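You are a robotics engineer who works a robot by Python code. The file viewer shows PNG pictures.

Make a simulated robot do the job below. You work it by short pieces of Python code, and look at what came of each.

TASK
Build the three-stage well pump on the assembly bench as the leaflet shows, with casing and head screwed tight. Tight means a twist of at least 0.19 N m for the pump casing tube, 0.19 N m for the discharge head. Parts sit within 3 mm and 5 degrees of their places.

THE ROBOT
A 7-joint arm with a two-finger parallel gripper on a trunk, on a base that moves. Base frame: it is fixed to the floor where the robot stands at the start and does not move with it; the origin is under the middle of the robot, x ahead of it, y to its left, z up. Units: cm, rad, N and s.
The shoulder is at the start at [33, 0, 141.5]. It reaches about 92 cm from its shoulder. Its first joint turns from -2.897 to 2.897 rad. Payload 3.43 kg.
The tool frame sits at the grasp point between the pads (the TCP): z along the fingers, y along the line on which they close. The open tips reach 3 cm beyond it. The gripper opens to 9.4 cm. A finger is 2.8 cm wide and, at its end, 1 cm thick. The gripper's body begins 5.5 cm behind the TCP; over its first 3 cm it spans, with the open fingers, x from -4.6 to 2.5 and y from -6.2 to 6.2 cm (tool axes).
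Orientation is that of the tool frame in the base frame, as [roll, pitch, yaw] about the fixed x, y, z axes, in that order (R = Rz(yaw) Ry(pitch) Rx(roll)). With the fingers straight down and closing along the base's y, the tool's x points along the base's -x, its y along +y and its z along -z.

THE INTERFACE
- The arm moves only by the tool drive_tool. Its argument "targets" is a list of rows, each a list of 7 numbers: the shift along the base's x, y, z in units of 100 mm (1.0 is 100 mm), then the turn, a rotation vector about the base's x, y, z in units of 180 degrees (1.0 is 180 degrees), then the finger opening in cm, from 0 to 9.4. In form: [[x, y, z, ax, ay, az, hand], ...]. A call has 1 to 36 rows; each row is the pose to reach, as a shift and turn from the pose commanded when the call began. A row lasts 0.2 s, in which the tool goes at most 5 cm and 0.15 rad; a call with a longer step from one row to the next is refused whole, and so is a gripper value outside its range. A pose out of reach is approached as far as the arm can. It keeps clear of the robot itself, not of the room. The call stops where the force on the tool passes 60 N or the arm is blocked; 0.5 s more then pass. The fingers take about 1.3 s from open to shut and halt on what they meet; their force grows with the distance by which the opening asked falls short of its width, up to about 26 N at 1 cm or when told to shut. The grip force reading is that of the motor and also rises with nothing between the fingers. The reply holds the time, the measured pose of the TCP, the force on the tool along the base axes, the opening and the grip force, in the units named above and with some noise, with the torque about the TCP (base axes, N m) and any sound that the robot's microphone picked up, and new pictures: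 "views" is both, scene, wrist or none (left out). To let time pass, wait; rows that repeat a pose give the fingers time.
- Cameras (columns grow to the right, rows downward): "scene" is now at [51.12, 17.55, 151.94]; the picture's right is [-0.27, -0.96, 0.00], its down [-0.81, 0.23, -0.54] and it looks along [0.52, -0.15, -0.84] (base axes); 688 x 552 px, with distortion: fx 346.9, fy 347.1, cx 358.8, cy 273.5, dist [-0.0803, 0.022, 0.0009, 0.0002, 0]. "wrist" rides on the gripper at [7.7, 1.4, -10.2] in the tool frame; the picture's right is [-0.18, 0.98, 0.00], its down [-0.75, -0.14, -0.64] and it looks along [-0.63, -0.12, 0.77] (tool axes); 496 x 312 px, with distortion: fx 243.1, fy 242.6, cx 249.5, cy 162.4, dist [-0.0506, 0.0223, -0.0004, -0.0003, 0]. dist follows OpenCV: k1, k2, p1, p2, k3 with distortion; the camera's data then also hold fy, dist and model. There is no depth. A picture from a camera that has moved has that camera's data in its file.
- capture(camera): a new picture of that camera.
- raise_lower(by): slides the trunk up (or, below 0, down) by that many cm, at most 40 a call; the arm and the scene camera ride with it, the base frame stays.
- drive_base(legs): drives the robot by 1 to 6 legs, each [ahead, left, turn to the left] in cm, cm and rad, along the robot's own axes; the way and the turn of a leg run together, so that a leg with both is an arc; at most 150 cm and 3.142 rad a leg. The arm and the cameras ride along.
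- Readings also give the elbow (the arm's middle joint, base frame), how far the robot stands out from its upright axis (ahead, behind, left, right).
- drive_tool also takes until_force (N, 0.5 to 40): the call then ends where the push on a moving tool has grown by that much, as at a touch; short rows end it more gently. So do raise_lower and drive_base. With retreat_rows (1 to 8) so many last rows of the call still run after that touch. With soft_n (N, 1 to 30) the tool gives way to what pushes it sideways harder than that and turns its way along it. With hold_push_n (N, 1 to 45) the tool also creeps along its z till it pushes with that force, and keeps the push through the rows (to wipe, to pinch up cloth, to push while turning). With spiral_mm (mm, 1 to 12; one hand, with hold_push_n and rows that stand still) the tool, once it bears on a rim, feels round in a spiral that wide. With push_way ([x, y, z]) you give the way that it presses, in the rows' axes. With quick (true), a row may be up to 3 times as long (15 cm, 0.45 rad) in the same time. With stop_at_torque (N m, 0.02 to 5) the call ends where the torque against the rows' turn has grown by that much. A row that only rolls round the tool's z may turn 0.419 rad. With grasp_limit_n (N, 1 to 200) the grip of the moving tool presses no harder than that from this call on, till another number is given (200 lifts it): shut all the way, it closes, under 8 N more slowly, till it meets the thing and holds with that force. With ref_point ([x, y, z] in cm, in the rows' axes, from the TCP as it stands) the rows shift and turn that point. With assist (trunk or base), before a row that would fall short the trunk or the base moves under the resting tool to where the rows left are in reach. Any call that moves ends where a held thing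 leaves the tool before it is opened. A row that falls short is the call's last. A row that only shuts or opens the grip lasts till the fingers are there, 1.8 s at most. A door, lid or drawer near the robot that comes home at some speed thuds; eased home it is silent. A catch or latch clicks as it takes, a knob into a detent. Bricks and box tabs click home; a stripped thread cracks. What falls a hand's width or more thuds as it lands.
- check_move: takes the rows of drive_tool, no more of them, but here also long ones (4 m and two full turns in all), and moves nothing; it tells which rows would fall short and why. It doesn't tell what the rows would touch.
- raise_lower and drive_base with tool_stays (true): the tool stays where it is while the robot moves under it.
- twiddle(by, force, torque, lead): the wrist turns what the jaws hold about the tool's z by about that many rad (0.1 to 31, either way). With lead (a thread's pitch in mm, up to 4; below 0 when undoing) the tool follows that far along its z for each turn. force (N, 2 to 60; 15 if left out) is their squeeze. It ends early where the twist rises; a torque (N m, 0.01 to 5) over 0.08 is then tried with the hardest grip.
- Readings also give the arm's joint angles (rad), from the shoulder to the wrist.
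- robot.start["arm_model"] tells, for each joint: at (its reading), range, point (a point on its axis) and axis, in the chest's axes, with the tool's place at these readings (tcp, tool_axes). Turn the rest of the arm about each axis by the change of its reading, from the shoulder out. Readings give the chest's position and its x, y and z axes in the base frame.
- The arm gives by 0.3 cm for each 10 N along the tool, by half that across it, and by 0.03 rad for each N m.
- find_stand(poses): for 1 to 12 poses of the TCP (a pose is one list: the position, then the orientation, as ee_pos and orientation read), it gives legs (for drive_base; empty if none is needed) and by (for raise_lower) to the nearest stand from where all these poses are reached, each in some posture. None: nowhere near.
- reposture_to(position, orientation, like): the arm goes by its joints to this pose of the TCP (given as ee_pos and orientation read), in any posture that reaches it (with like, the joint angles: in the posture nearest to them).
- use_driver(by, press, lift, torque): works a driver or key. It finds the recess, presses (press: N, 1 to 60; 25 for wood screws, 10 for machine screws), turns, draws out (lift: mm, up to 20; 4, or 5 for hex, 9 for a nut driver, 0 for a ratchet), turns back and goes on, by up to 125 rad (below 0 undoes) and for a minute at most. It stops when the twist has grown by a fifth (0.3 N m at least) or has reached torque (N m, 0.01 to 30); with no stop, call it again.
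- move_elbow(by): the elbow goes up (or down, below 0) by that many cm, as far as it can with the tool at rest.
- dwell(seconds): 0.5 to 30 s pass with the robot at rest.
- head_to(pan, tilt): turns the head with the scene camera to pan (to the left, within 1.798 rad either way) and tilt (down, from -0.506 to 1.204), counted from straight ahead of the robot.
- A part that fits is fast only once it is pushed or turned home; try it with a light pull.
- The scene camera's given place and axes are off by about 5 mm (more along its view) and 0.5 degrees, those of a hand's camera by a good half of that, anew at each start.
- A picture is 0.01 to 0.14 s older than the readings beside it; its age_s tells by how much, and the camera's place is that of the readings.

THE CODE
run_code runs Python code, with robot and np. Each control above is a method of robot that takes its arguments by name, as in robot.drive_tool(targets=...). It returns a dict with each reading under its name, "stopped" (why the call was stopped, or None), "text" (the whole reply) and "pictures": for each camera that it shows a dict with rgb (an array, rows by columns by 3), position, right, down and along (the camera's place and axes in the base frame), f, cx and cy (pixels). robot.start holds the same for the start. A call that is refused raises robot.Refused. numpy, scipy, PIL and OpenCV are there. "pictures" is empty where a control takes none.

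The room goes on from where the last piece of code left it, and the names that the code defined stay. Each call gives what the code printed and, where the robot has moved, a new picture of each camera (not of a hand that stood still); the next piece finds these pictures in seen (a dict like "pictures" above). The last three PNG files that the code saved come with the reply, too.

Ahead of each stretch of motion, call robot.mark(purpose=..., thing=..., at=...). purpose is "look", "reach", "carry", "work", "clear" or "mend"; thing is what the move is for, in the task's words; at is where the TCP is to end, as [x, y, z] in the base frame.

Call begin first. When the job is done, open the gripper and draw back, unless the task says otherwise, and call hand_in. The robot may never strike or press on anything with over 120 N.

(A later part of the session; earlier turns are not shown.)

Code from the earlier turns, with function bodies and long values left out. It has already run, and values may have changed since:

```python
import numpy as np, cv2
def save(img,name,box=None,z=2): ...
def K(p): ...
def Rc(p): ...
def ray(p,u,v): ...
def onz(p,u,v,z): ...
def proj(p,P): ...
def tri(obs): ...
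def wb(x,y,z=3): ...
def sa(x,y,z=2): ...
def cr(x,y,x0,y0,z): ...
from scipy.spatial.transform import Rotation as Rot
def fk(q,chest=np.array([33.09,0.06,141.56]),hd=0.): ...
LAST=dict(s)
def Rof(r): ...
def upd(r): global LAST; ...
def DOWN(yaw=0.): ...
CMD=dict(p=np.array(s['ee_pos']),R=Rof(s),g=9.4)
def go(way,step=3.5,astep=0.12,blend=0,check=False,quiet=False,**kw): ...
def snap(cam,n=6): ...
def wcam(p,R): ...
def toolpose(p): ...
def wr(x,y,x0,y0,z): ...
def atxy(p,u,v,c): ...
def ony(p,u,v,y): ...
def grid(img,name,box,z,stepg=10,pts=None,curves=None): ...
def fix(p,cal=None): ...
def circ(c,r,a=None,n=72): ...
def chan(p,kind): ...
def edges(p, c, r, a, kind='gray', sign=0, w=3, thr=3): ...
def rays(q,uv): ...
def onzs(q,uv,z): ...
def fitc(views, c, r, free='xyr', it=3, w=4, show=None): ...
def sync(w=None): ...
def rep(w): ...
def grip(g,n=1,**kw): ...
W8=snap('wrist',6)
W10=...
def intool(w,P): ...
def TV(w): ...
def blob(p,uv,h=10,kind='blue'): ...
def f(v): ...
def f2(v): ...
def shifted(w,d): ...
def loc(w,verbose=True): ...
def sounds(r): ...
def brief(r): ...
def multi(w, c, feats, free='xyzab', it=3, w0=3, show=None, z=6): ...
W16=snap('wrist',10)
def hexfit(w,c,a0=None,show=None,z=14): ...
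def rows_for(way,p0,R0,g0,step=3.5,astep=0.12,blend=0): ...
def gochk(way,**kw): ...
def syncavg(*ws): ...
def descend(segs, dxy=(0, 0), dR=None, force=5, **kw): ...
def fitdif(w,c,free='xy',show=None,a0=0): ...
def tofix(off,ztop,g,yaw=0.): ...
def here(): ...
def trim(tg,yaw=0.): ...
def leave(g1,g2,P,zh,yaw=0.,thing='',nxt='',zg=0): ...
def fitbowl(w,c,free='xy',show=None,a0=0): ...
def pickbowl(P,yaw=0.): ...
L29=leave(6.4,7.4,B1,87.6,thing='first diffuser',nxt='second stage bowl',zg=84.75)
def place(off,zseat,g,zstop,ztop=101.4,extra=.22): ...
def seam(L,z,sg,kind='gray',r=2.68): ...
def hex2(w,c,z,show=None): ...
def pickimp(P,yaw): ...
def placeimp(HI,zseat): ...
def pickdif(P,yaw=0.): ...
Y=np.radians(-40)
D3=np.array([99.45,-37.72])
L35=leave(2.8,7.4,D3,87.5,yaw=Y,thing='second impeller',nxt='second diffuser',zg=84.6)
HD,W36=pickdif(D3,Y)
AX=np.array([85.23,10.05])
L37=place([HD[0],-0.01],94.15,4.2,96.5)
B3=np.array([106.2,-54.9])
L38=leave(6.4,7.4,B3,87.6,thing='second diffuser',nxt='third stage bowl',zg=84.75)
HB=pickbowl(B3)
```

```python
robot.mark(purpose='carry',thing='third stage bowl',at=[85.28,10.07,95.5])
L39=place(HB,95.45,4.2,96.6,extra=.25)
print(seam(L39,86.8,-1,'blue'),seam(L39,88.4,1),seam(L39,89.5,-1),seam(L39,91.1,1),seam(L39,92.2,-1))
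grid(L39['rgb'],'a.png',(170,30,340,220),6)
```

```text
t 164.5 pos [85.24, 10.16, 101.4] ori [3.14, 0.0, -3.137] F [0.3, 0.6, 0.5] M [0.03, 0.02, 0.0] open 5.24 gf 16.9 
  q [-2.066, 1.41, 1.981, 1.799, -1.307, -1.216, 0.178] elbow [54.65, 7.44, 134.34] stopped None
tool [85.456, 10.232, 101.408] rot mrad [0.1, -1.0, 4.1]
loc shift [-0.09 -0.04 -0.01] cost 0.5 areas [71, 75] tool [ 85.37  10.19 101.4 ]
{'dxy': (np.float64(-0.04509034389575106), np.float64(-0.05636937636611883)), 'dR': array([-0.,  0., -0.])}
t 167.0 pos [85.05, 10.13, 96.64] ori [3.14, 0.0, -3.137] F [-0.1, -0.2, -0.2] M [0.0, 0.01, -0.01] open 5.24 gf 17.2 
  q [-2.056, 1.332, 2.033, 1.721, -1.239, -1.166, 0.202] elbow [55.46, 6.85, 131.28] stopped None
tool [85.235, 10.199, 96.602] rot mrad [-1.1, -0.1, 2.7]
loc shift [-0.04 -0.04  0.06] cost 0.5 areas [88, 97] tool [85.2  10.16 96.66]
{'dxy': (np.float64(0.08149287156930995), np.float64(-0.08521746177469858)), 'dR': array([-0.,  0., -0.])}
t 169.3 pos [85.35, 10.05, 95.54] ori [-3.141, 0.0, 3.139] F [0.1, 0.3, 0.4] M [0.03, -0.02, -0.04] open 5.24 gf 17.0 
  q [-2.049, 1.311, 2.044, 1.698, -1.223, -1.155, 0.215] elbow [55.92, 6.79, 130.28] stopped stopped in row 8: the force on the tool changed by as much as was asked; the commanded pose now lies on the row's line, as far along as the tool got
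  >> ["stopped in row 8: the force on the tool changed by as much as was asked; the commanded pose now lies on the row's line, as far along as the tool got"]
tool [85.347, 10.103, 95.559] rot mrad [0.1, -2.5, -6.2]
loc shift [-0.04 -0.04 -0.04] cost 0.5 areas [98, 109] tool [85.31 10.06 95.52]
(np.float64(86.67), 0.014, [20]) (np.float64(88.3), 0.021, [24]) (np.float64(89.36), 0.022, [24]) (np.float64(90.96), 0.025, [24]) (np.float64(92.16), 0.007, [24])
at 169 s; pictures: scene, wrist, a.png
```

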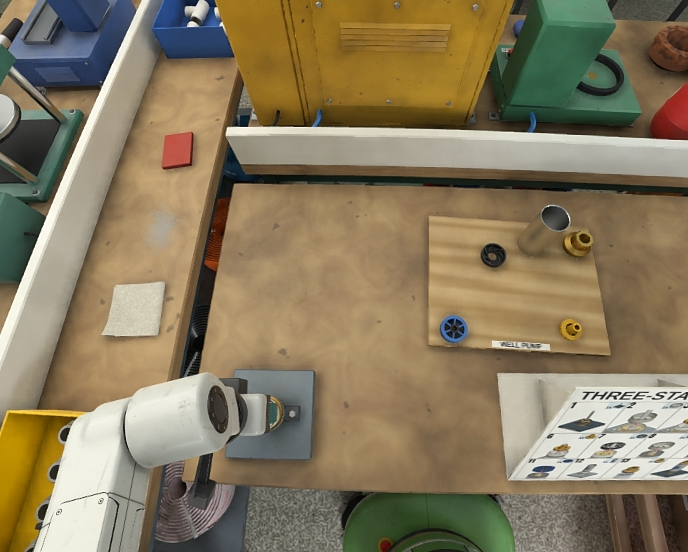

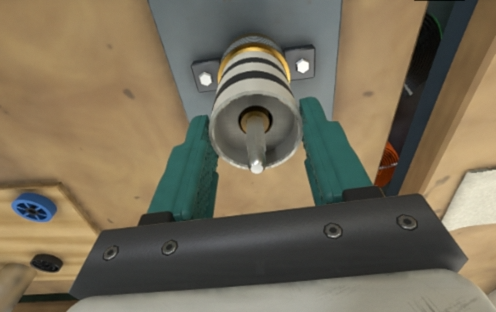

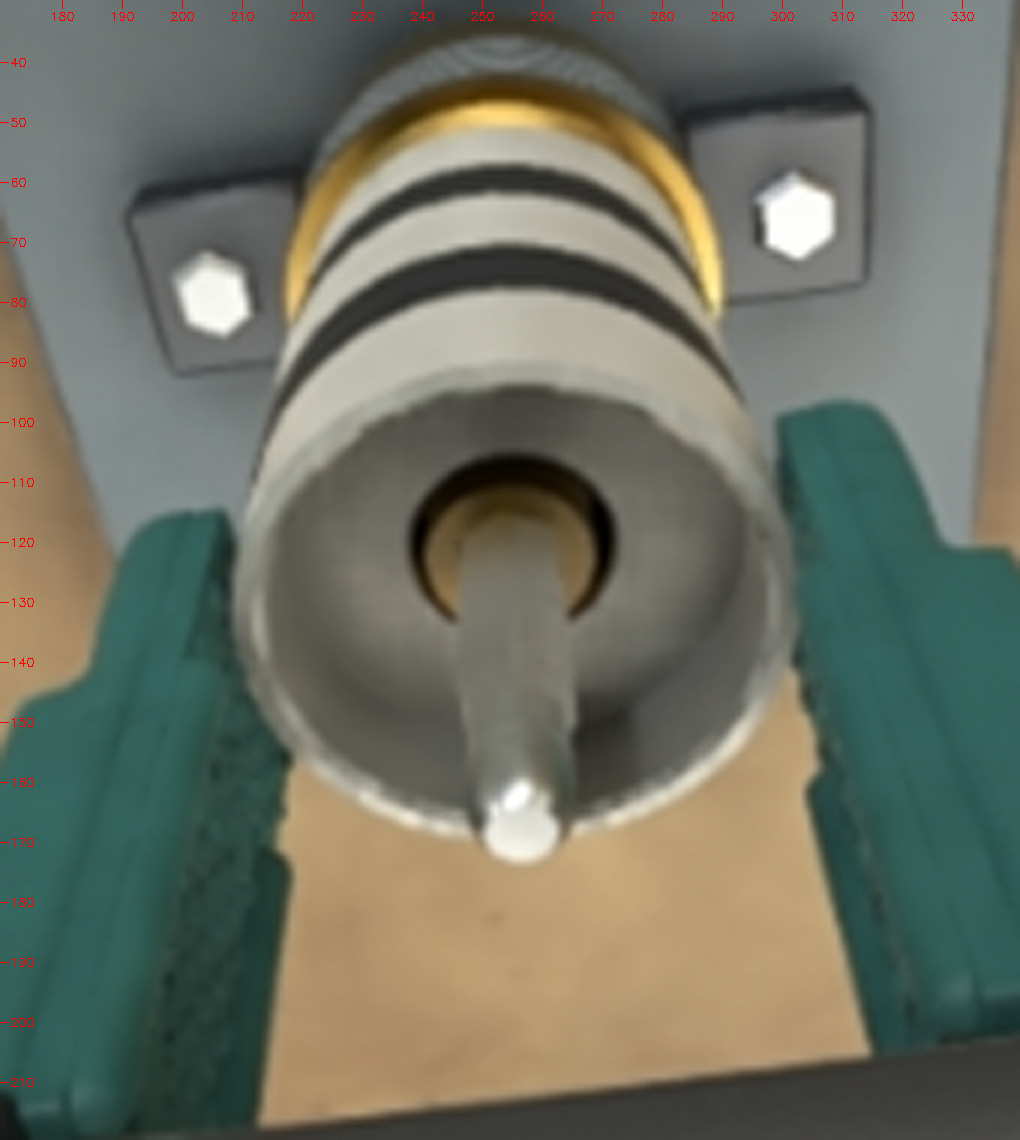

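```python
Y3=np.radians(-55.3);I3=np.array([98.2,-51.2])
L40=leave(6.4,3.4,I3,88.7,yaw=Y3,thing='third stage bowl',nxt='third impeller',zg=85.8)
print(seam(L40,88.4,1),seam(L40,89.5,-1),seam(L40,91.1,1),seam(L40,92.2,-1))
grid(L40['rgb'],'a.png',(170,30,340,220),5)
HI,zi=pickimp(I3,Y3);print(HI,zi)
```

```text
t 170.2 pos [85.33, 10.09, 95.6] ori [-3.141, 0.0, 3.139] F [0.1, 0.1, 0.9] M [-0.03, 0.05, 0.03] open 6.36 gf 0.1 
  q [-2.049, 1.312, 2.044, 1.7, -1.223, -1.155, 0.215] elbow [55.92, 6.79, 130.28] stopped None
  >> ['mean force: [-0.22, -0.2, -0.08]']
loc shift [ 0.02 -0.05 -0.05] cost 0.4 areas [98, 109] tool [85.31 10.08 95.61]
t 175.7 pos [98.22, -51.23, 88.73] ori [3.136, -0.001, 2.177] F [0.1, -0.2, -0.9] M [0.01, -0.04, 0.04] open 3.5 gf 0.1 
  q [-0.424, 0.812, 1.787, 1.637, -0.787, -1.466, -0.382] elbow [94.54, -18.83, 115.3] stopped None
(np.float64(88.29), 0.027, [24]) (np.float64(89.35), 0.021, [24]) (np.float64(90.97), 0.019, [24]) (np.float64(92.14), 0.013, [24])
tool [98.275, -51.26, 88.718] rot mrad [4.8, -1.7, -967.2]
hex [98.18, -51.287] yaw 1.4 af/2 0.509 res 0.006
t 177.4 pos [98.1, -51.18, 85.75] ori [-3.134, -0.001, 2.176] F [-0.4, -0.2, -0.1] M [0.01, -0.02, 0.02] open 3.5 gf 0.2 
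  q [-0.424, 0.775, 1.801, 1.557, -0.768, -1.4, -0.339] elbow [93.64, -18.9, 114.71] stopped None
tool [98.179, -51.127, 85.841] rot mrad [-6.7, 1.7, -965.0]
hex [98.067, -51.218] yaw 1.1 af/2 0.513 res 0.006
[-0.01 -0.13  1.74]
t 178.8 pos [98.14, -51.21, 85.79] ori [-3.134, -0.001, 2.176] F [-0.5, 0.7, 1.3] M [0.01, -0.02, 0.01] open 1.59 gf 15.3 
  q [-0.424, 0.775, 1.798, 1.557, -0.77, -1.4, -0.337] elbow [93.81, -19.37, 114.21] stopped None
  >> ['mean force: [0.12, 0.09, 0.4]']
hex [-0.056, -0.003] yaw -5.6 af/2 0.505 res 0.009
[-0.06 -0.   -0.1   0.5 ] 85.8239340134001
at 179 s; pictures: scene, wrist, a.png, c.png, b.png
```

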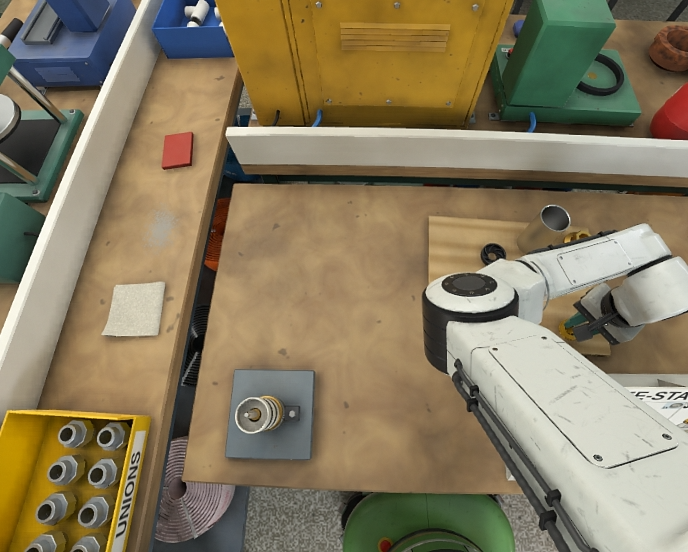

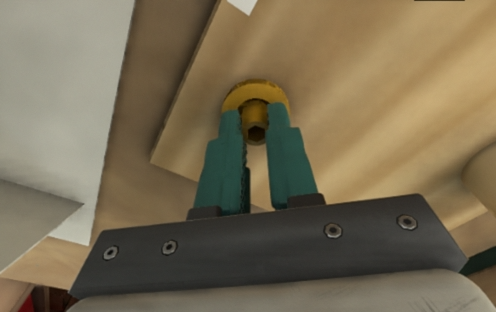

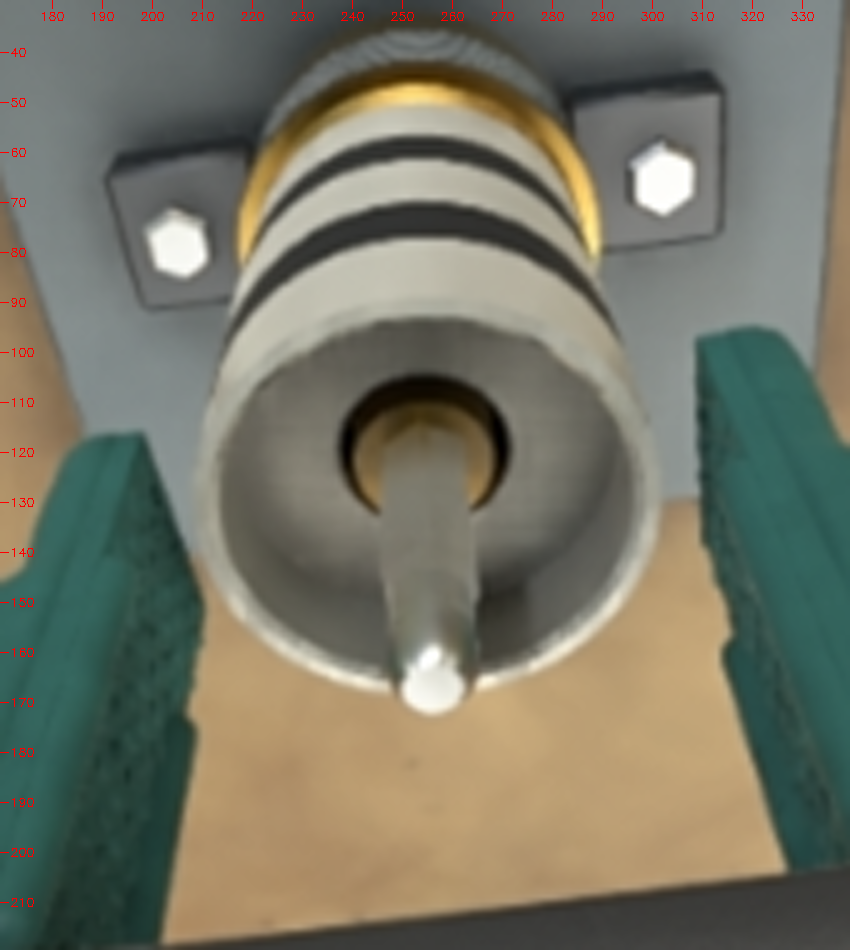

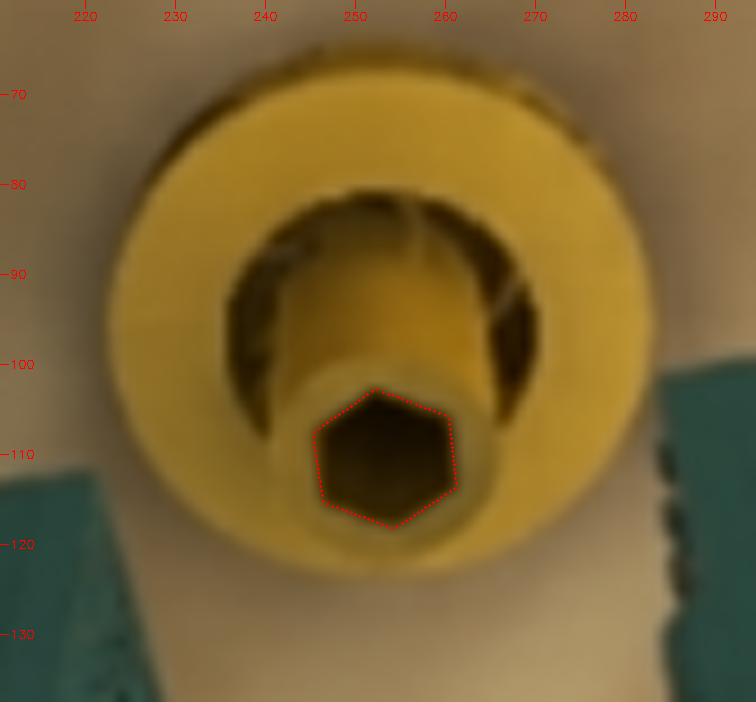

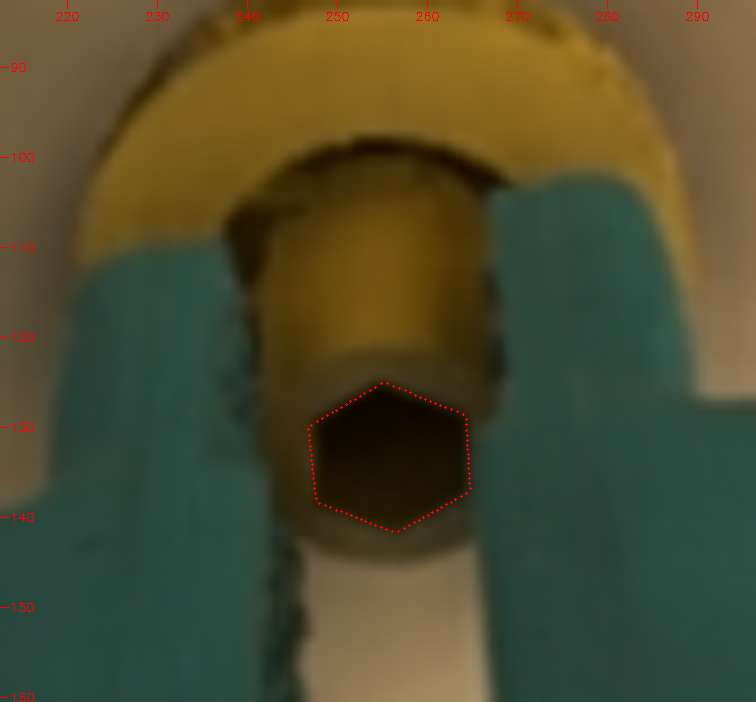

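```python
robot.mark(purpose='carry',thing='third impeller',at=[85.4,10.06,96.95])
H=HI.copy();H[0]-=.10
L41=placeimp(H,96.95)
grid(L41['rgb'],'a.png',(170,30,340,220),6)
```

```text
t 184.3 pos [85.34, 10.06, 102.05] ori [3.132, -0.004, -3.107] F [-0.3, -0.5, -1.1] M [0.0, -0.02, 0.0] open 1.59 gf 14.8 
  q [-2.079, 1.391, 1.948, 1.819, -1.283, -1.26, 0.143] elbow [54.68, 6.97, 134.13] stopped None
tool [85.439, 10.002, 102.122] rot mrad [7.3, 1.2, 33.3]
loc shift [-0.05  0.05 -0.  ] cost 0.4 areas [68, 71] tool [ 85.39  10.06 102.12]
[85.43 10.06] {'dxy': (np.float64(0.024998942575805927), np.float64(0.0020948043810040673)), 'dR': array([-0., -0., -0.])}
t 190.1 pos [85.43, 9.99, 97.1] ori [-3.141, -0.005, -3.106] F [0.2, -0.4, -0.8] M [0.02, 0.03, 0.0] open 1.59 gf 14.7 
  q [-2.061, 1.319, 2.011, 1.73, -1.229, -1.199, 0.173] elbow [55.54, 6.81, 131.04] stopped stopped in row 25: the force on the tool changed by as much as was asked; the commanded pose now lies on the row's line, as far along as the tool got
  >> ["stopped in row 25: the force on the tool changed by as much as was asked; the commanded pose now lies on the row's line, as far along as the tool got"]
tool [85.435, 10.063, 97.111] rot mrad [-0.4, 3.9, 34.6]
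loc shift [-0.06 -0.05  0.04] cost 0.6 areas [87, 98] tool [85.37 10.02 97.15]
at 190 s; pictures: scene, wrist, a.png
```

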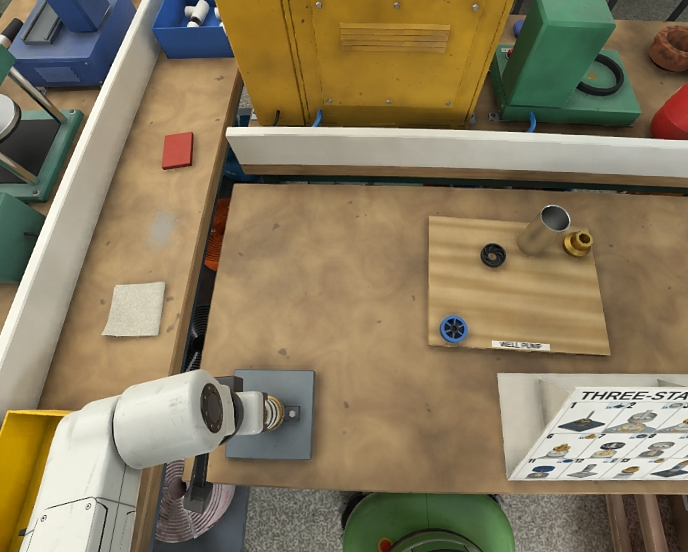

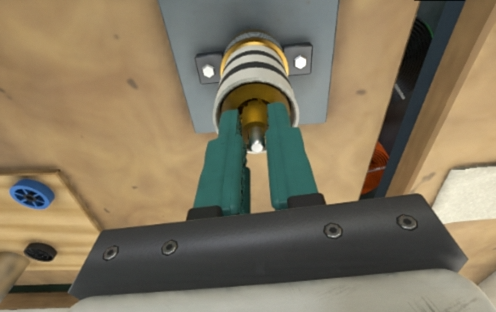

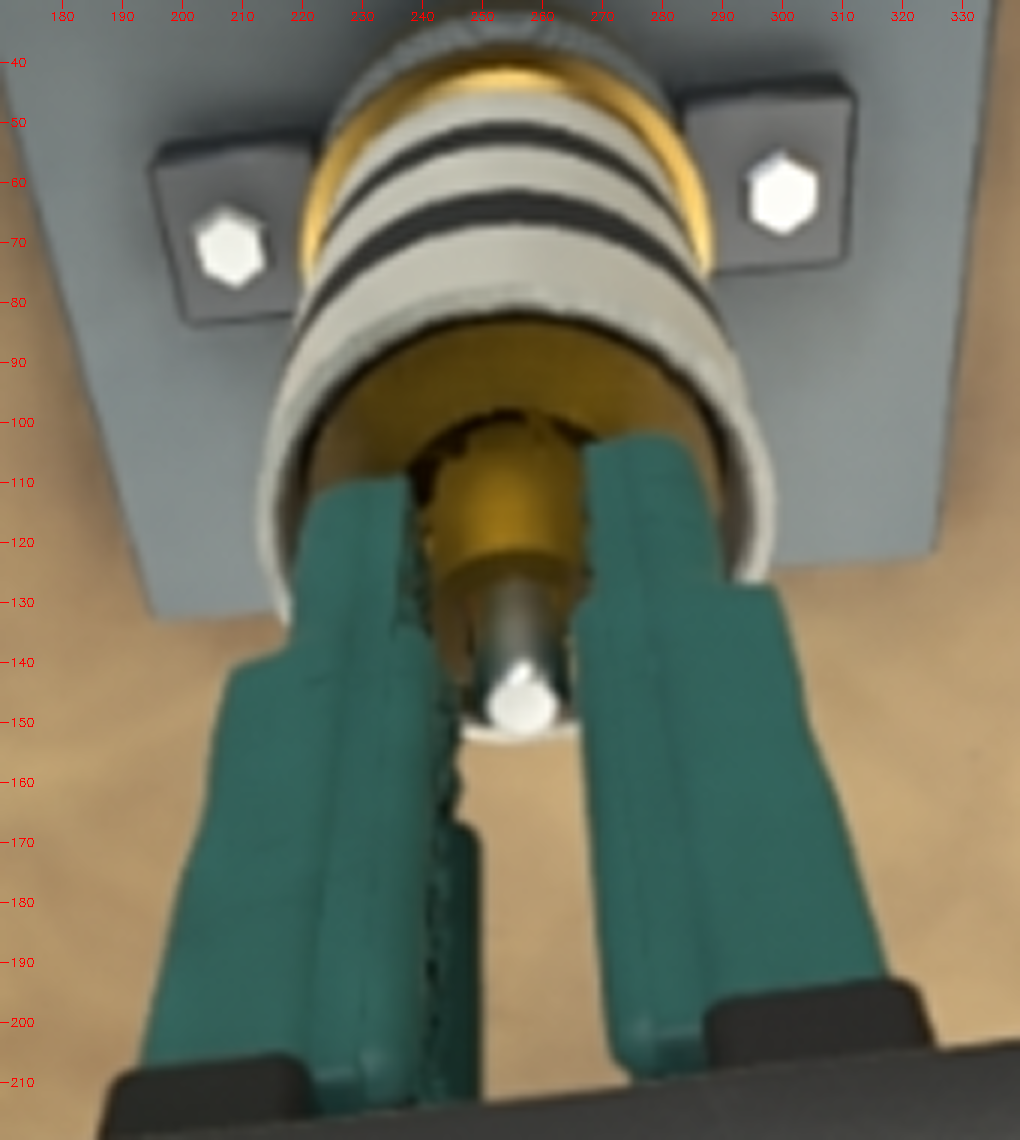

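```python
Y=np.radians(-71.5);D1=np.array([115.45,-37.6])
L42=leave(2.8,7.4,D1,87.8,yaw=Y,thing='third impeller',nxt='third diffuser',zg=84.6)
grid(L42['rgb'],'a.png',(190,50,320,200),6,curves=[proj(fix(L42),circ([*AX,95.35],.82))])
HD,W43=pickdif(D1,Y);print(HD)
```

```text
t 190.8 pos [85.36, 9.92, 97.23] ori [-3.141, -0.005, -3.106] F [0.1, -0.5, 0.5] M [-0.01, 0.01, 0.02] open 2.78 gf 0.0 
  q [-2.061, 1.321, 2.009, 1.735, -1.229, -1.201, 0.169] elbow [55.32, 6.9, 130.93] stopped None
  >> ['mean force: [-0.23, 0.71, 0.1]']
loc shift [-0.12 -0.16 -0.01] cost 2.1 areas [88, 97] tool [85.39  9.93 97.32]
t 196.1 pos [115.48, -37.77, 87.81] ori [3.138, 0.005, 1.896] F [0.0, -0.4, -0.2] M [0.07, 0.01, -0.03] open 7.35 gf 0.0 
  q [-0.557, 1.014, 1.787, 1.237, -1.082, -1.211, 0.414] elbow [97.3, -12.87, 121.27] stopped None
tool [115.519, -37.707, 87.801] rot mrad [-1.5, -6.5, -1250.3]
dif ([115.31, -37.74, 82.85], [0.0, 0.0], 0.006, [20, 24])
dif ([115.31, -37.74, 82.85], [0.0, 0.0], 0.007, [20, 24])
t 197.8 pos [115.24, -37.7, 84.72] ori [3.138, 0.005, 1.896] F [-0.3, 0.4, 0.2] M [0.0, -0.03, 0.01] open 7.35 gf 0.1 
  q [-0.531, 0.963, 1.785, 1.148, -1.059, -1.161, 0.454] elbow [96.7, -14.31, 119.81] stopped None
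tool [115.398, -37.675, 84.696] rot mrad [-2.9, -6.1, -1250.3]
dif ([115.38, -37.73, 82.85], [0.0, 0.0], 0.018, [20, 24])
[-0.03 -0.04  1.85]
t 199.2 pos [115.23, -37.68, 84.74] ori [3.141, 0.004, 1.894] F [-0.7, -0.1, 1.0] M [0.0, -0.03, 0.05] open 5.25 gf 16.3 
  q [-0.531, 0.963, 1.784, 1.147, -1.061, -1.162, 0.457] elbow [96.7, -14.31, 119.81] stopped None
  >> ['mean force: [-0.01, -0.04, 0.45]']
dif ([0.04, -0.01, -1.84], [0.0, 0.0], 0.007, [20, 24])
[ 0.04 -0.01 -1.84]
at 199 s; pictures: scene, wrist, a.png, c.png, b.png
```

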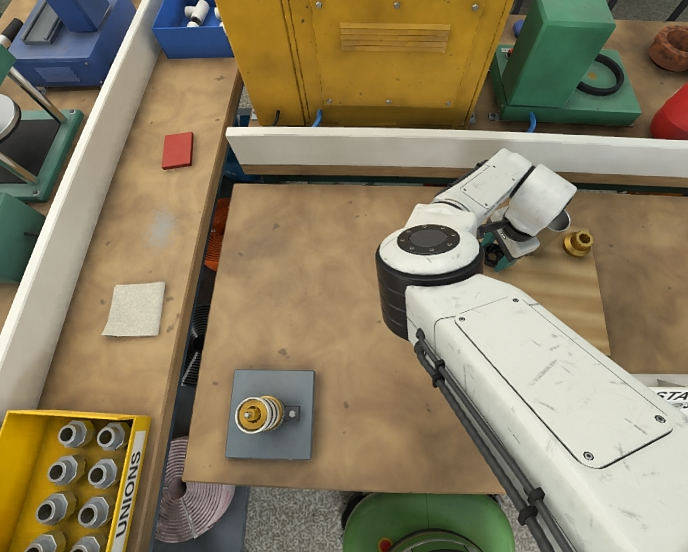

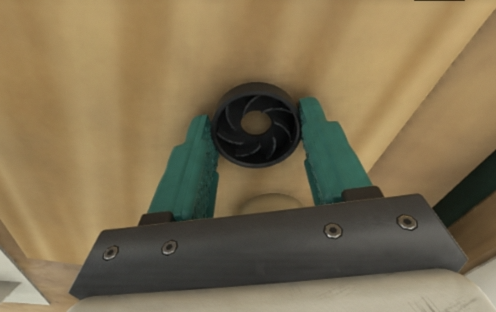

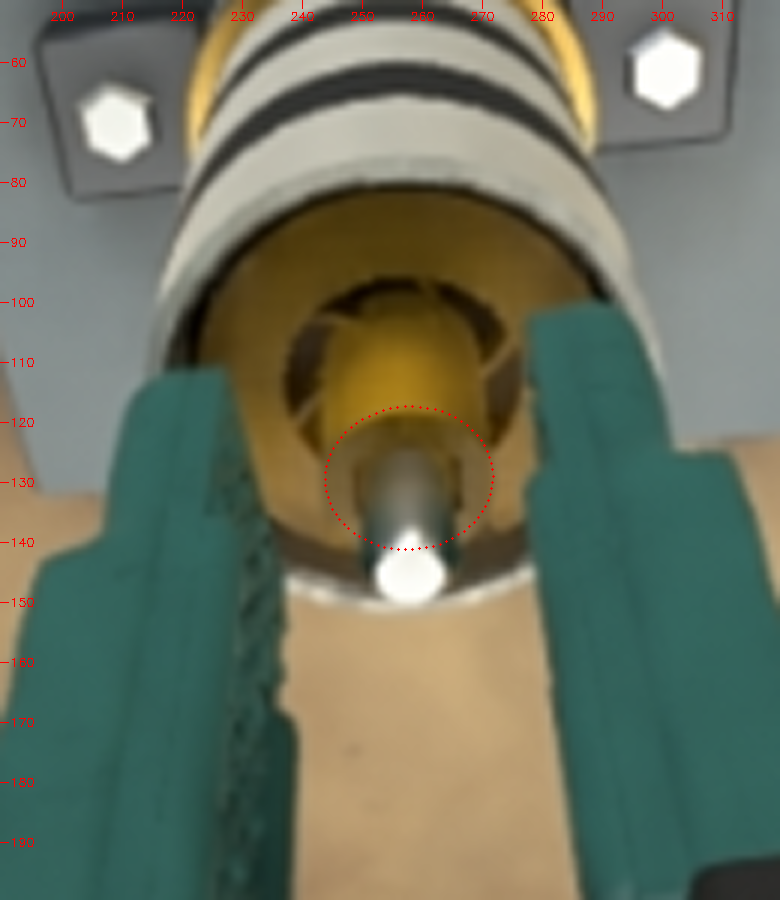

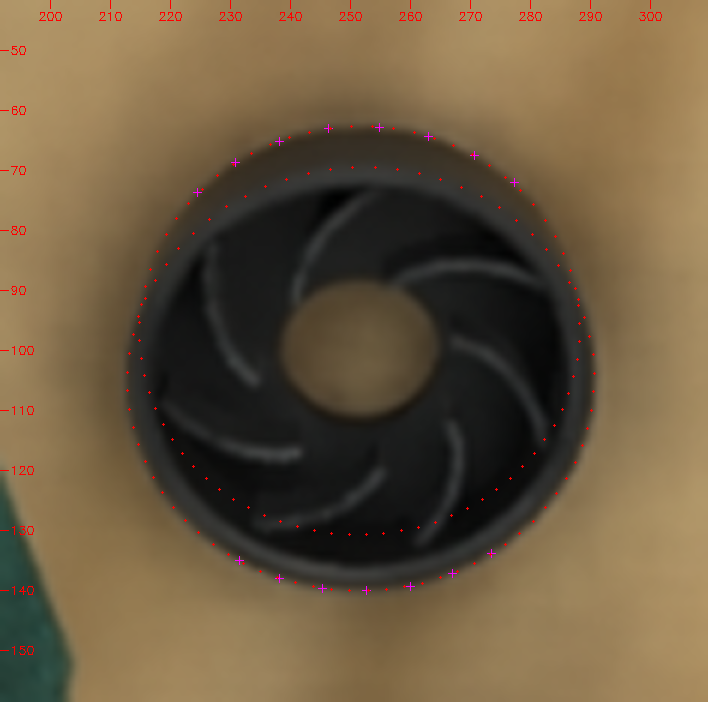

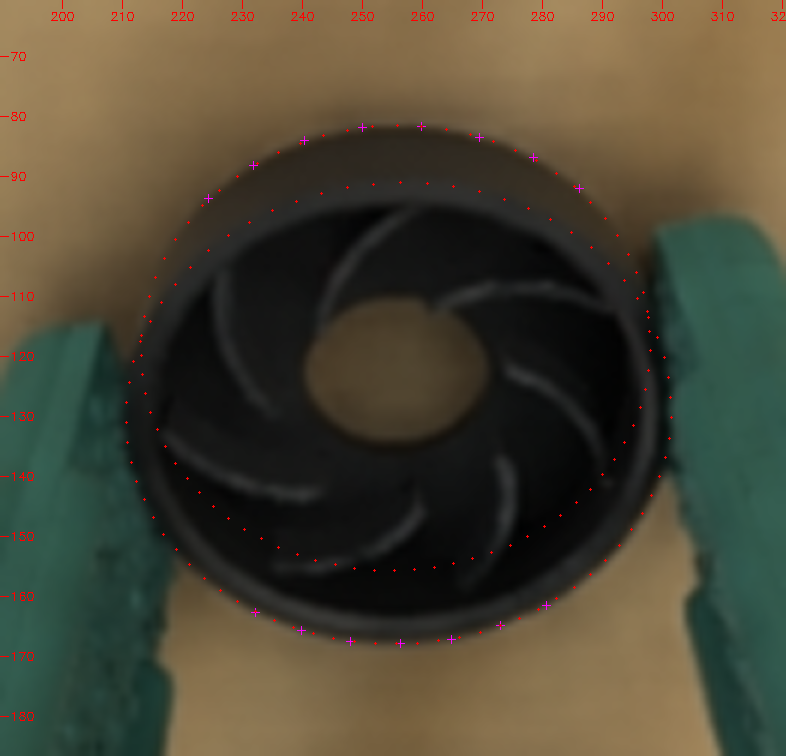

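```python
robot.mark(purpose='carry',thing='third diffuser',at=[85.2,10.06,96.9])
L44=place([0.02,-0.01],96.88,4.2,99.4,extra=.25)
print(seam(L44,88.4,1),seam(L44,89.5,-1),seam(L44,91.1,1),seam(L44,92.2,-1),seam(L44,93.8,1))
grid(L44['rgb'],'a.png',(170,30,340,220),6)
grid(W10['rgb'],'b.png',(170,0,330,80),8)
grid(W16['rgb'],'c.png',(10,140,75,195),14)
```

```text
t 204.4 pos [85.21, 10.12, 101.21] ori [-3.141, -0.004, -3.139] F [-0.7, 0.2, 0.2] M [0.0, 0.01, 0.0] open 5.25 gf 16.8 
  q [-2.084, 1.377, 1.955, 1.803, -1.281, -1.258, 0.192] elbow [54.34, 6.95, 133.5] stopped None
tool [85.118, 10.173, 101.302] rot mrad [-0.4, 2.5, 2.2]
loc shift [ 0.04 -0.11  0.02] cost 0.8 areas [67, 74] tool [ 85.15  10.06 101.32]
{'dxy': (np.float64(0.027552165337539236), np.float64(-0.0007357726774568363)), 'dR': array([ 0., -0., -0.])}
t 205.6 pos [85.24, 10.01, 99.41] ori [-3.141, -0.004, -3.139] F [0.2, -0.7, 0.4] M [0.01, 0.03, 0.03] open 5.25 gf 16.2 
  q [-2.073, 1.356, 1.984, 1.773, -1.258, -1.227, 0.195] elbow [54.7, 7.07, 132.69] stopped None
tool [85.3, 10.049, 99.475] rot mrad [-2.8, 5.0, 0.9]
loc shift [-0.06 -0.   -0.04] cost 0.3 areas [76, 83] tool [85.24 10.05 99.44]
{'dxy': (np.float64(-0.02982852087333754), np.float64(0.012550002684127648)), 'dR': array([ 0., -0., -0.])}
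t 209.2 pos [85.16, 10.11, 96.91] ori [-3.14, 0.004, -3.14] F [-0.6, -0.6, 0.2] M [0.0, 0.03, -0.02] open 5.25 gf 16.2 
  q [-2.073, 1.314, 2.009, 1.73, -1.227, -1.194, 0.216] elbow [54.86, 6.64, 130.57] stopped stopped in row 15: the force on the tool changed by as much as was asked; the commanded pose now lies on the row's line, as far along as the tool got
  >> ["stopped in row 15: the force on the tool changed by as much as was asked; the commanded pose now lies on the row's line, as far along as the tool got"]
tool [85.209, 10.137, 97.024] rot mrad [-2.9, -3.9, -0.6]
loc shift [-0.03 -0.01  0.02] cost 0.1 areas [88, 97] tool [85.18 10.13 97.04]
(np.float64(88.3), 0.015, [24]) (np.float64(89.32), 0.024, [24]) (np.float64(90.95), 0.012, [24]) (np.float64(92.16), 0.007, [24]) (np.float64(93.89), 0.006, [24])
at 209 s; pictures: scene, wrist, a.png, b.png, c.png
```

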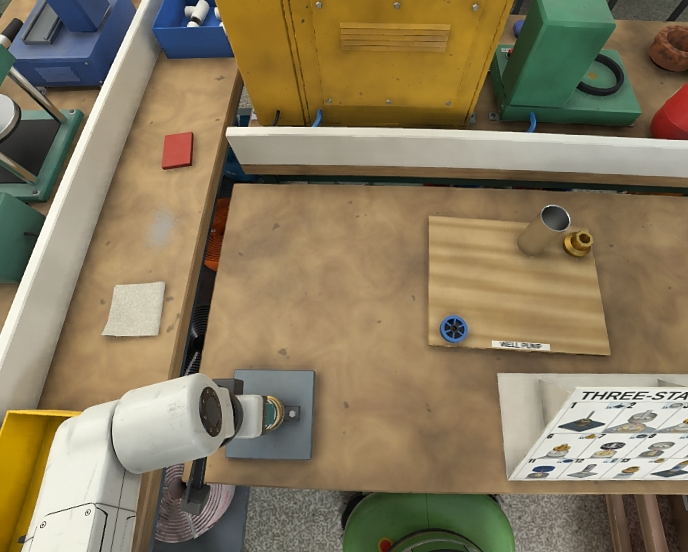

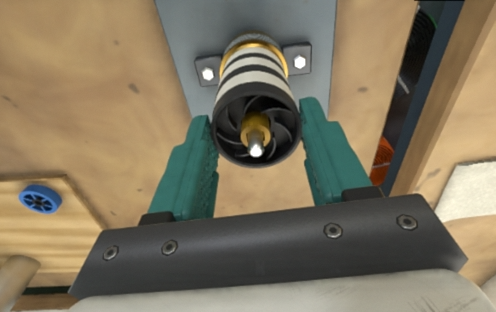

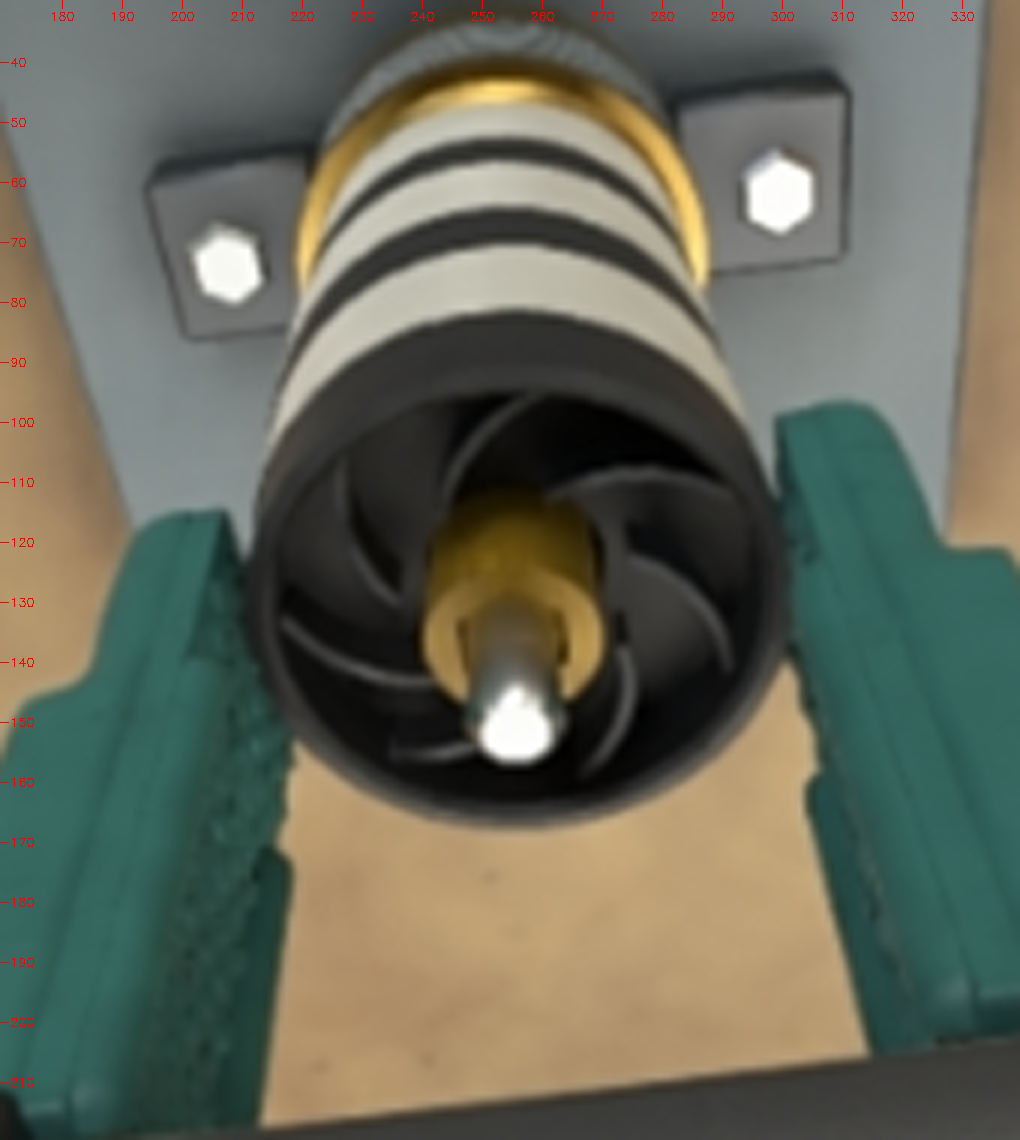

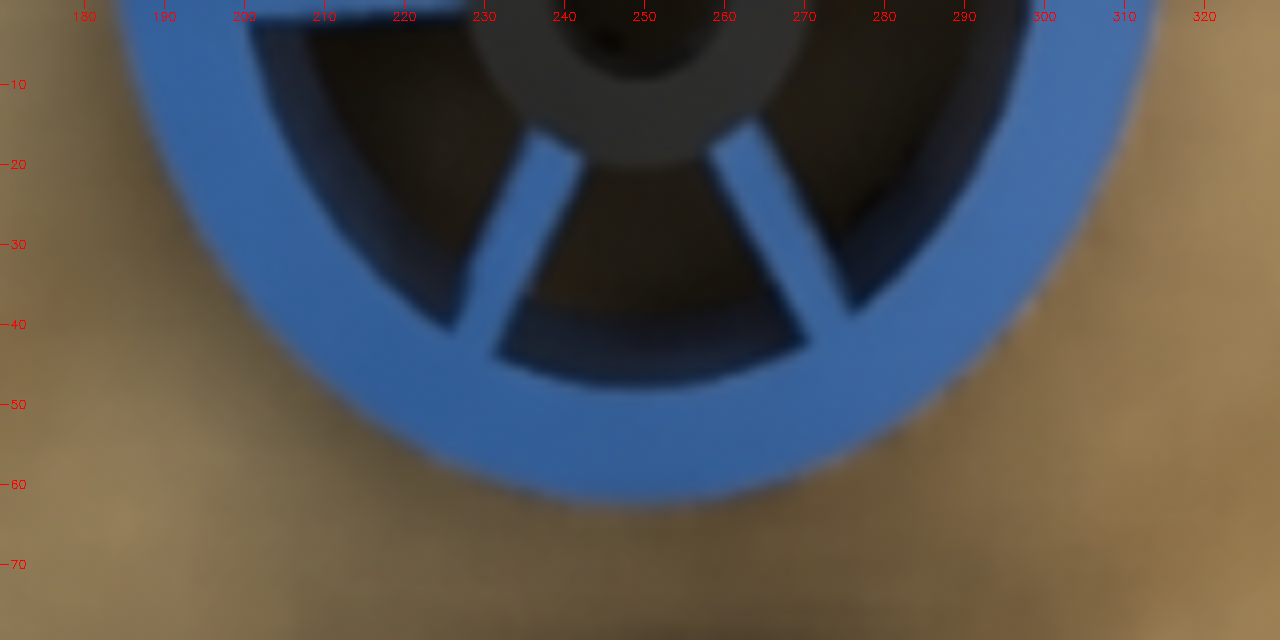

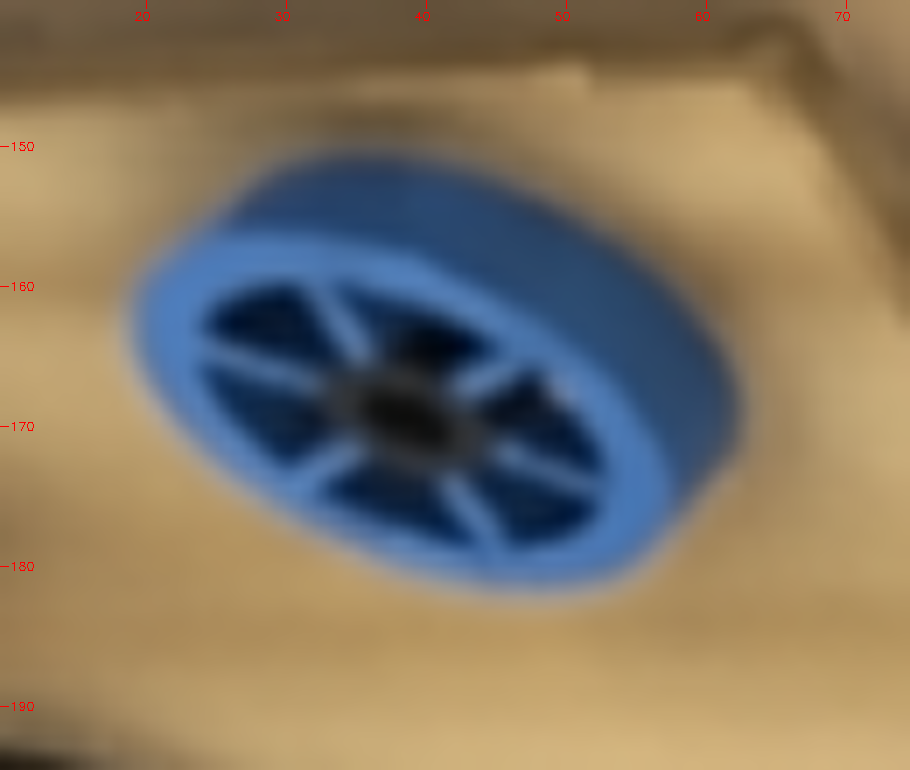

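```python
BL=np.array([99.62,-26.52])
L45=leave(6.4,7.6,BL,87.6,thing='third diffuser',nxt='blue bearing',zg=84.65)
print(seam(L45,88.4,1),seam(L45,89.5,-1),seam(L45,91.1,1),seam(L45,92.2,-1),seam(L45,93.8,1))
for L,z in((L29,89.7),(L38,92.4),(L45,95.1)):
    print(multi(L,[*AX,z],[(0,2.67,[(-85,-20),(10,70)],'gray',1),(-1.25,2.68,[(115,230)],'gray',1),(0,2.42,[(115,230)],'gray',1)],'xyzab'))
grid(L45['rgb'],'a.png',(170,30,340,220),5)
W46=snap('wrist',8);rep(W46)
o=fitc([(W46,[(-80,70)],'rb',1)],[*BL,82.97],2.68,'xyr',show='b.png');print(o)
print(fitc([(W46,[(130,215)],'rb',1)],[*o[0][:2],81.5],o[0][3],'z'))
print(fitc([(W46,[(-180,180)],'blue',1),(W8,[(-120,60)],'blue',1),(W10,[(-120,60)],'blue',1),(W16,[(-180,180)],'blue',1),(L44,[(-180,180)],'blue',1)],[*o[0][:2],82.97],2.05,'xyzr',w=3))
print(fitc([(W46,[(-180,180)],'blue',1)],[*o[0][:2],82.97],2.05,'xyr',w=3,show='c.png'))
```

```text
t 210.1 pos [85.16, 10.23, 97.04] ori [-3.14, 0.004, -3.14] F [0.2, -0.6, 0.4] M [-0.02, 0.04, 0.01] open 6.43 gf 0.0 
  q [-2.073, 1.314, 2.007, 1.73, -1.227, -1.196, 0.216] elbow [54.52, 6.57, 130.65] stopped None
  >> ['mean force: [0.25, -0.09, -0.06]']
loc shift [-0.06 -0.08  0.04] cost 1.0 areas [87, 98] tool [85.18 10.14 97.11]
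t 214.3 pos [99.55, -26.58, 87.66] ori [3.141, -0.006, -3.141] F [0.2, 0.2, 0.6] M [-0.01, 0.04, 0.03] open 7.64 gf 0.0 
  q [-1.293, 0.857, 2.033, 1.827, -0.759, -1.415, -0.782] elbow [79.68, -1.07, 116.22] stopped None
(np.float64(88.27), 0.015, [24]) (np.float64(89.32), 0.018, [24]) (np.float64(90.95), 0.013, [24]) (np.float64(92.15), 0.006, [24]) (np.float64(93.89), 0.009, [24])
([85.31, 10.05, 89.58], [1.6, -2.1], 0.018, [31, 29, 24])
([85.18, 10.01, 92.36], [-0.6, -1.2], 0.013, [32, 29, 22])
([85.2, 10.07, 95.16], [0.5, -1.5], 0.014, [32, 29, 27])
tool [99.708, -26.614, 87.644] rot mrad [-0.1, 3.4, 2.2]
(array([ 99.69, -26.45,  82.97,   2.69]), 0.004, [38])
(array([ 99.69, -26.45,  81.48,   2.69]), 0.006, [22])
(array([ 99.56, -26.45,  83.06,   2.  ]), 0.05, [86, 36, 20, 85, 86])
(array([ 99.68, -26.44,  82.97,   2.04]), 0.005, [86])
at 214 s; pictures: scene, wrist, a.png, b.png, c.png
```

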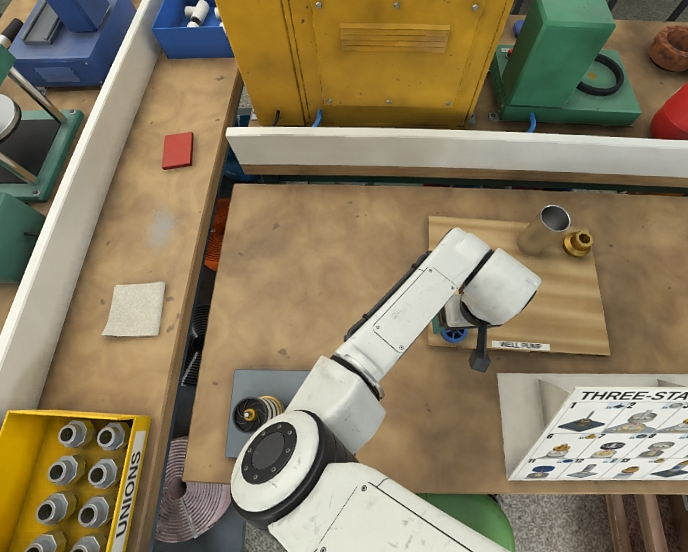

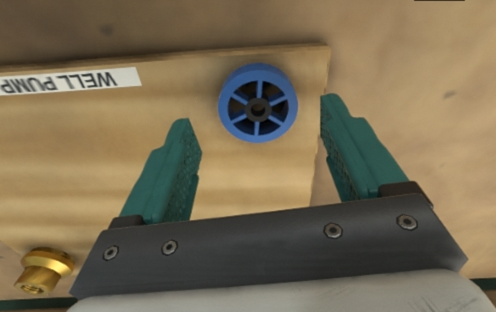

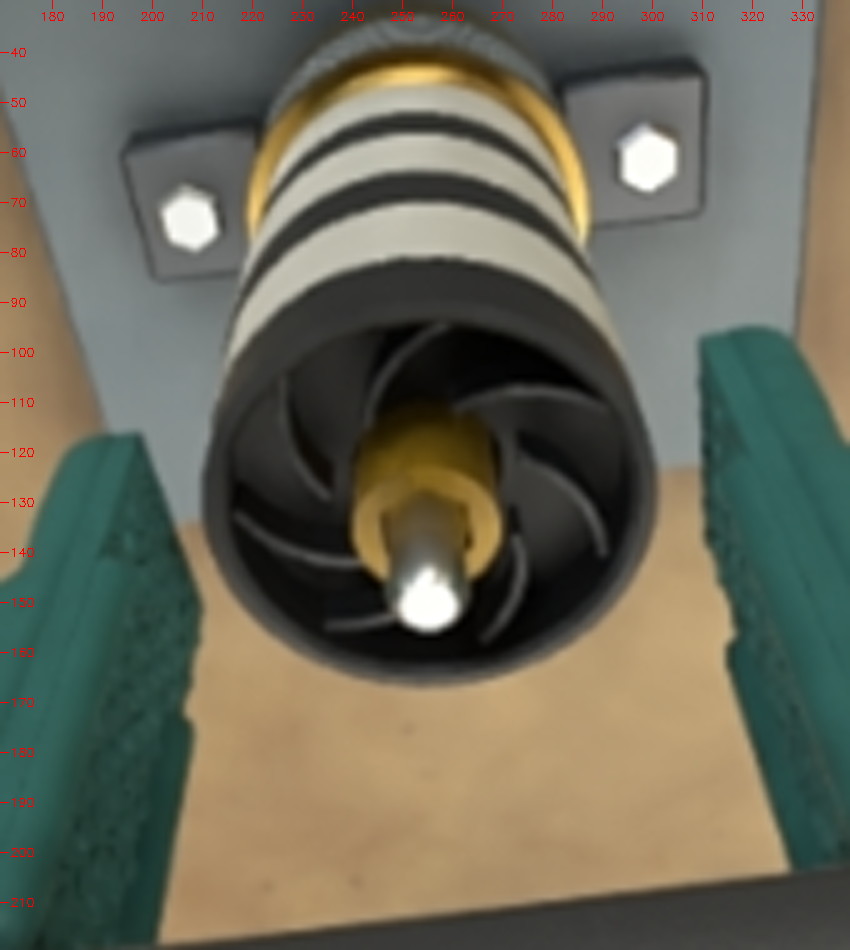

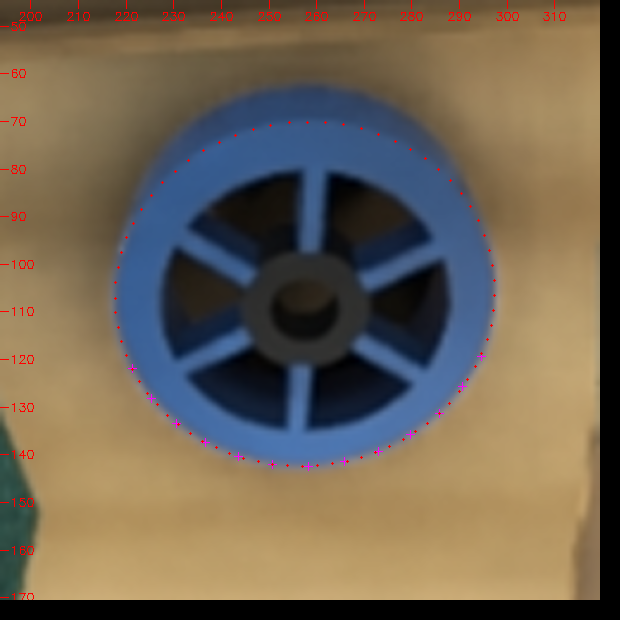

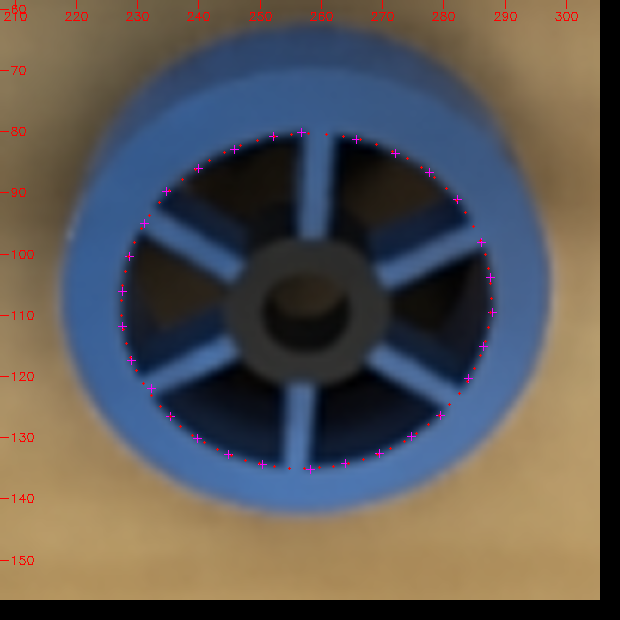

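```python
p,R=toolpose(W46);CMD['p']=(CMD['p']+p+np.array(LAST['ee_pos']))/3;CMD['R']=Rot.concatenate([CMD['R'],R,Rof(LAST)]).mean()
descend([(84.65-CMD['p'][2],.5)],force=3,**trim(np.array([99.63,-26.45])));assert not LAST['stopped']
w=snap('wrist',8);rep(w);o=fitc([(w,[(-180,180)],'blue',1)],[99.65,-26.45,82.97],2.04,'xy');e=intool(w,o[0]);print(o,e);assert np.linalg.norm(e[:2])<.4 and o[1]<.03
z=CMD['p'][2];grip(4.2,grasp_limit_n=18)
W47=snap('wrist',8);syncavg(W47);z=(z+2*CMD['p'][2])/3
o=fitc([(TV(W47),[(-180,180)],'blue',1)],[0,0,82.97-z],2.04,'xy',show='b.png');print(o);HL=o[0][:3]
print(fitc([(TV(W47),[(-180,180)],'blue',1)],HL,2.04,'xyz'))
assert o[1]<.03 and LAST['opening']>5
robot.mark(purpose='carry',thing='blue bearing',at=[85.23,10.06,98.35])
tg=tofix([HL[0]-.03,HL[1]],101.2,4.2)
pc=CMD['p'].copy();L48=here();print(tg,pc)
grid(L48['rgb'],'a.png',(170,20,340,210),6,curves=[proj(fix(L48),circ([*AX,CMD['p'][2]+HL[2]],2.04))])
```

```text
t 215.9 pos [99.46, -26.52, 84.69] ori [-3.14, -0.006, -3.141] F [0.1, -0.2, -0.3] M [-0.02, -0.01, -0.01] open 7.64 gf 0.1 
  q [-1.286, 0.836, 2.066, 1.747, -0.738, -1.342, -0.761] elbow [79.71, -1.86, 115.67] stopped None
tool [99.576, -26.477, 84.721] rot mrad [-0.6, 2.5, 1.1]
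(array([ 99.59, -26.48,  82.97,   2.04]), 0.011, [87]) [-0.02 -0.    1.75]
t 217.8 pos [99.49, -26.53, 84.68] ori [3.137, 0.005, -3.14] F [0.5, -0.7, 0.2] M [0.02, 0.02, 0.0] open 5.26 gf 15.0 
  q [-1.288, 0.836, 2.068, 1.752, -0.728, -1.342, -0.768] elbow [79.73, -2.09, 115.47] stopped None
  >> ['mean force: [0.05, 0.09, -0.27]']
(array([ 0.01, -0.02, -1.72,  2.04]), 0.01, [85])
(array([-0.03, -0.01, -1.67,  2.04]), 0.007, [85])
t 221.9 pos [85.47, 10.14, 101.13] ori [3.138, -0.001, -3.14] F [-0.3, 0.3, -0.2] M [0.01, 0.01, -0.02] open 5.26 gf 15.7 
  q [-2.077, 1.377, 1.962, 1.799, -1.274, -1.246, 0.185] elbow [54.59, 6.98, 133.18] stopped None
tool [85.428, 10.067, 101.095] rot mrad [3.3, 0.1, -0.8]
loc shift [-0.04 -0.    0.03] cost 0.3 areas [72, 78] tool [ 85.39  10.07 101.13]
[85.25 10.07] [ 85.25  10.07 101.2 ]
at 222 s; pictures: scene, wrist, b.png, a.png
```

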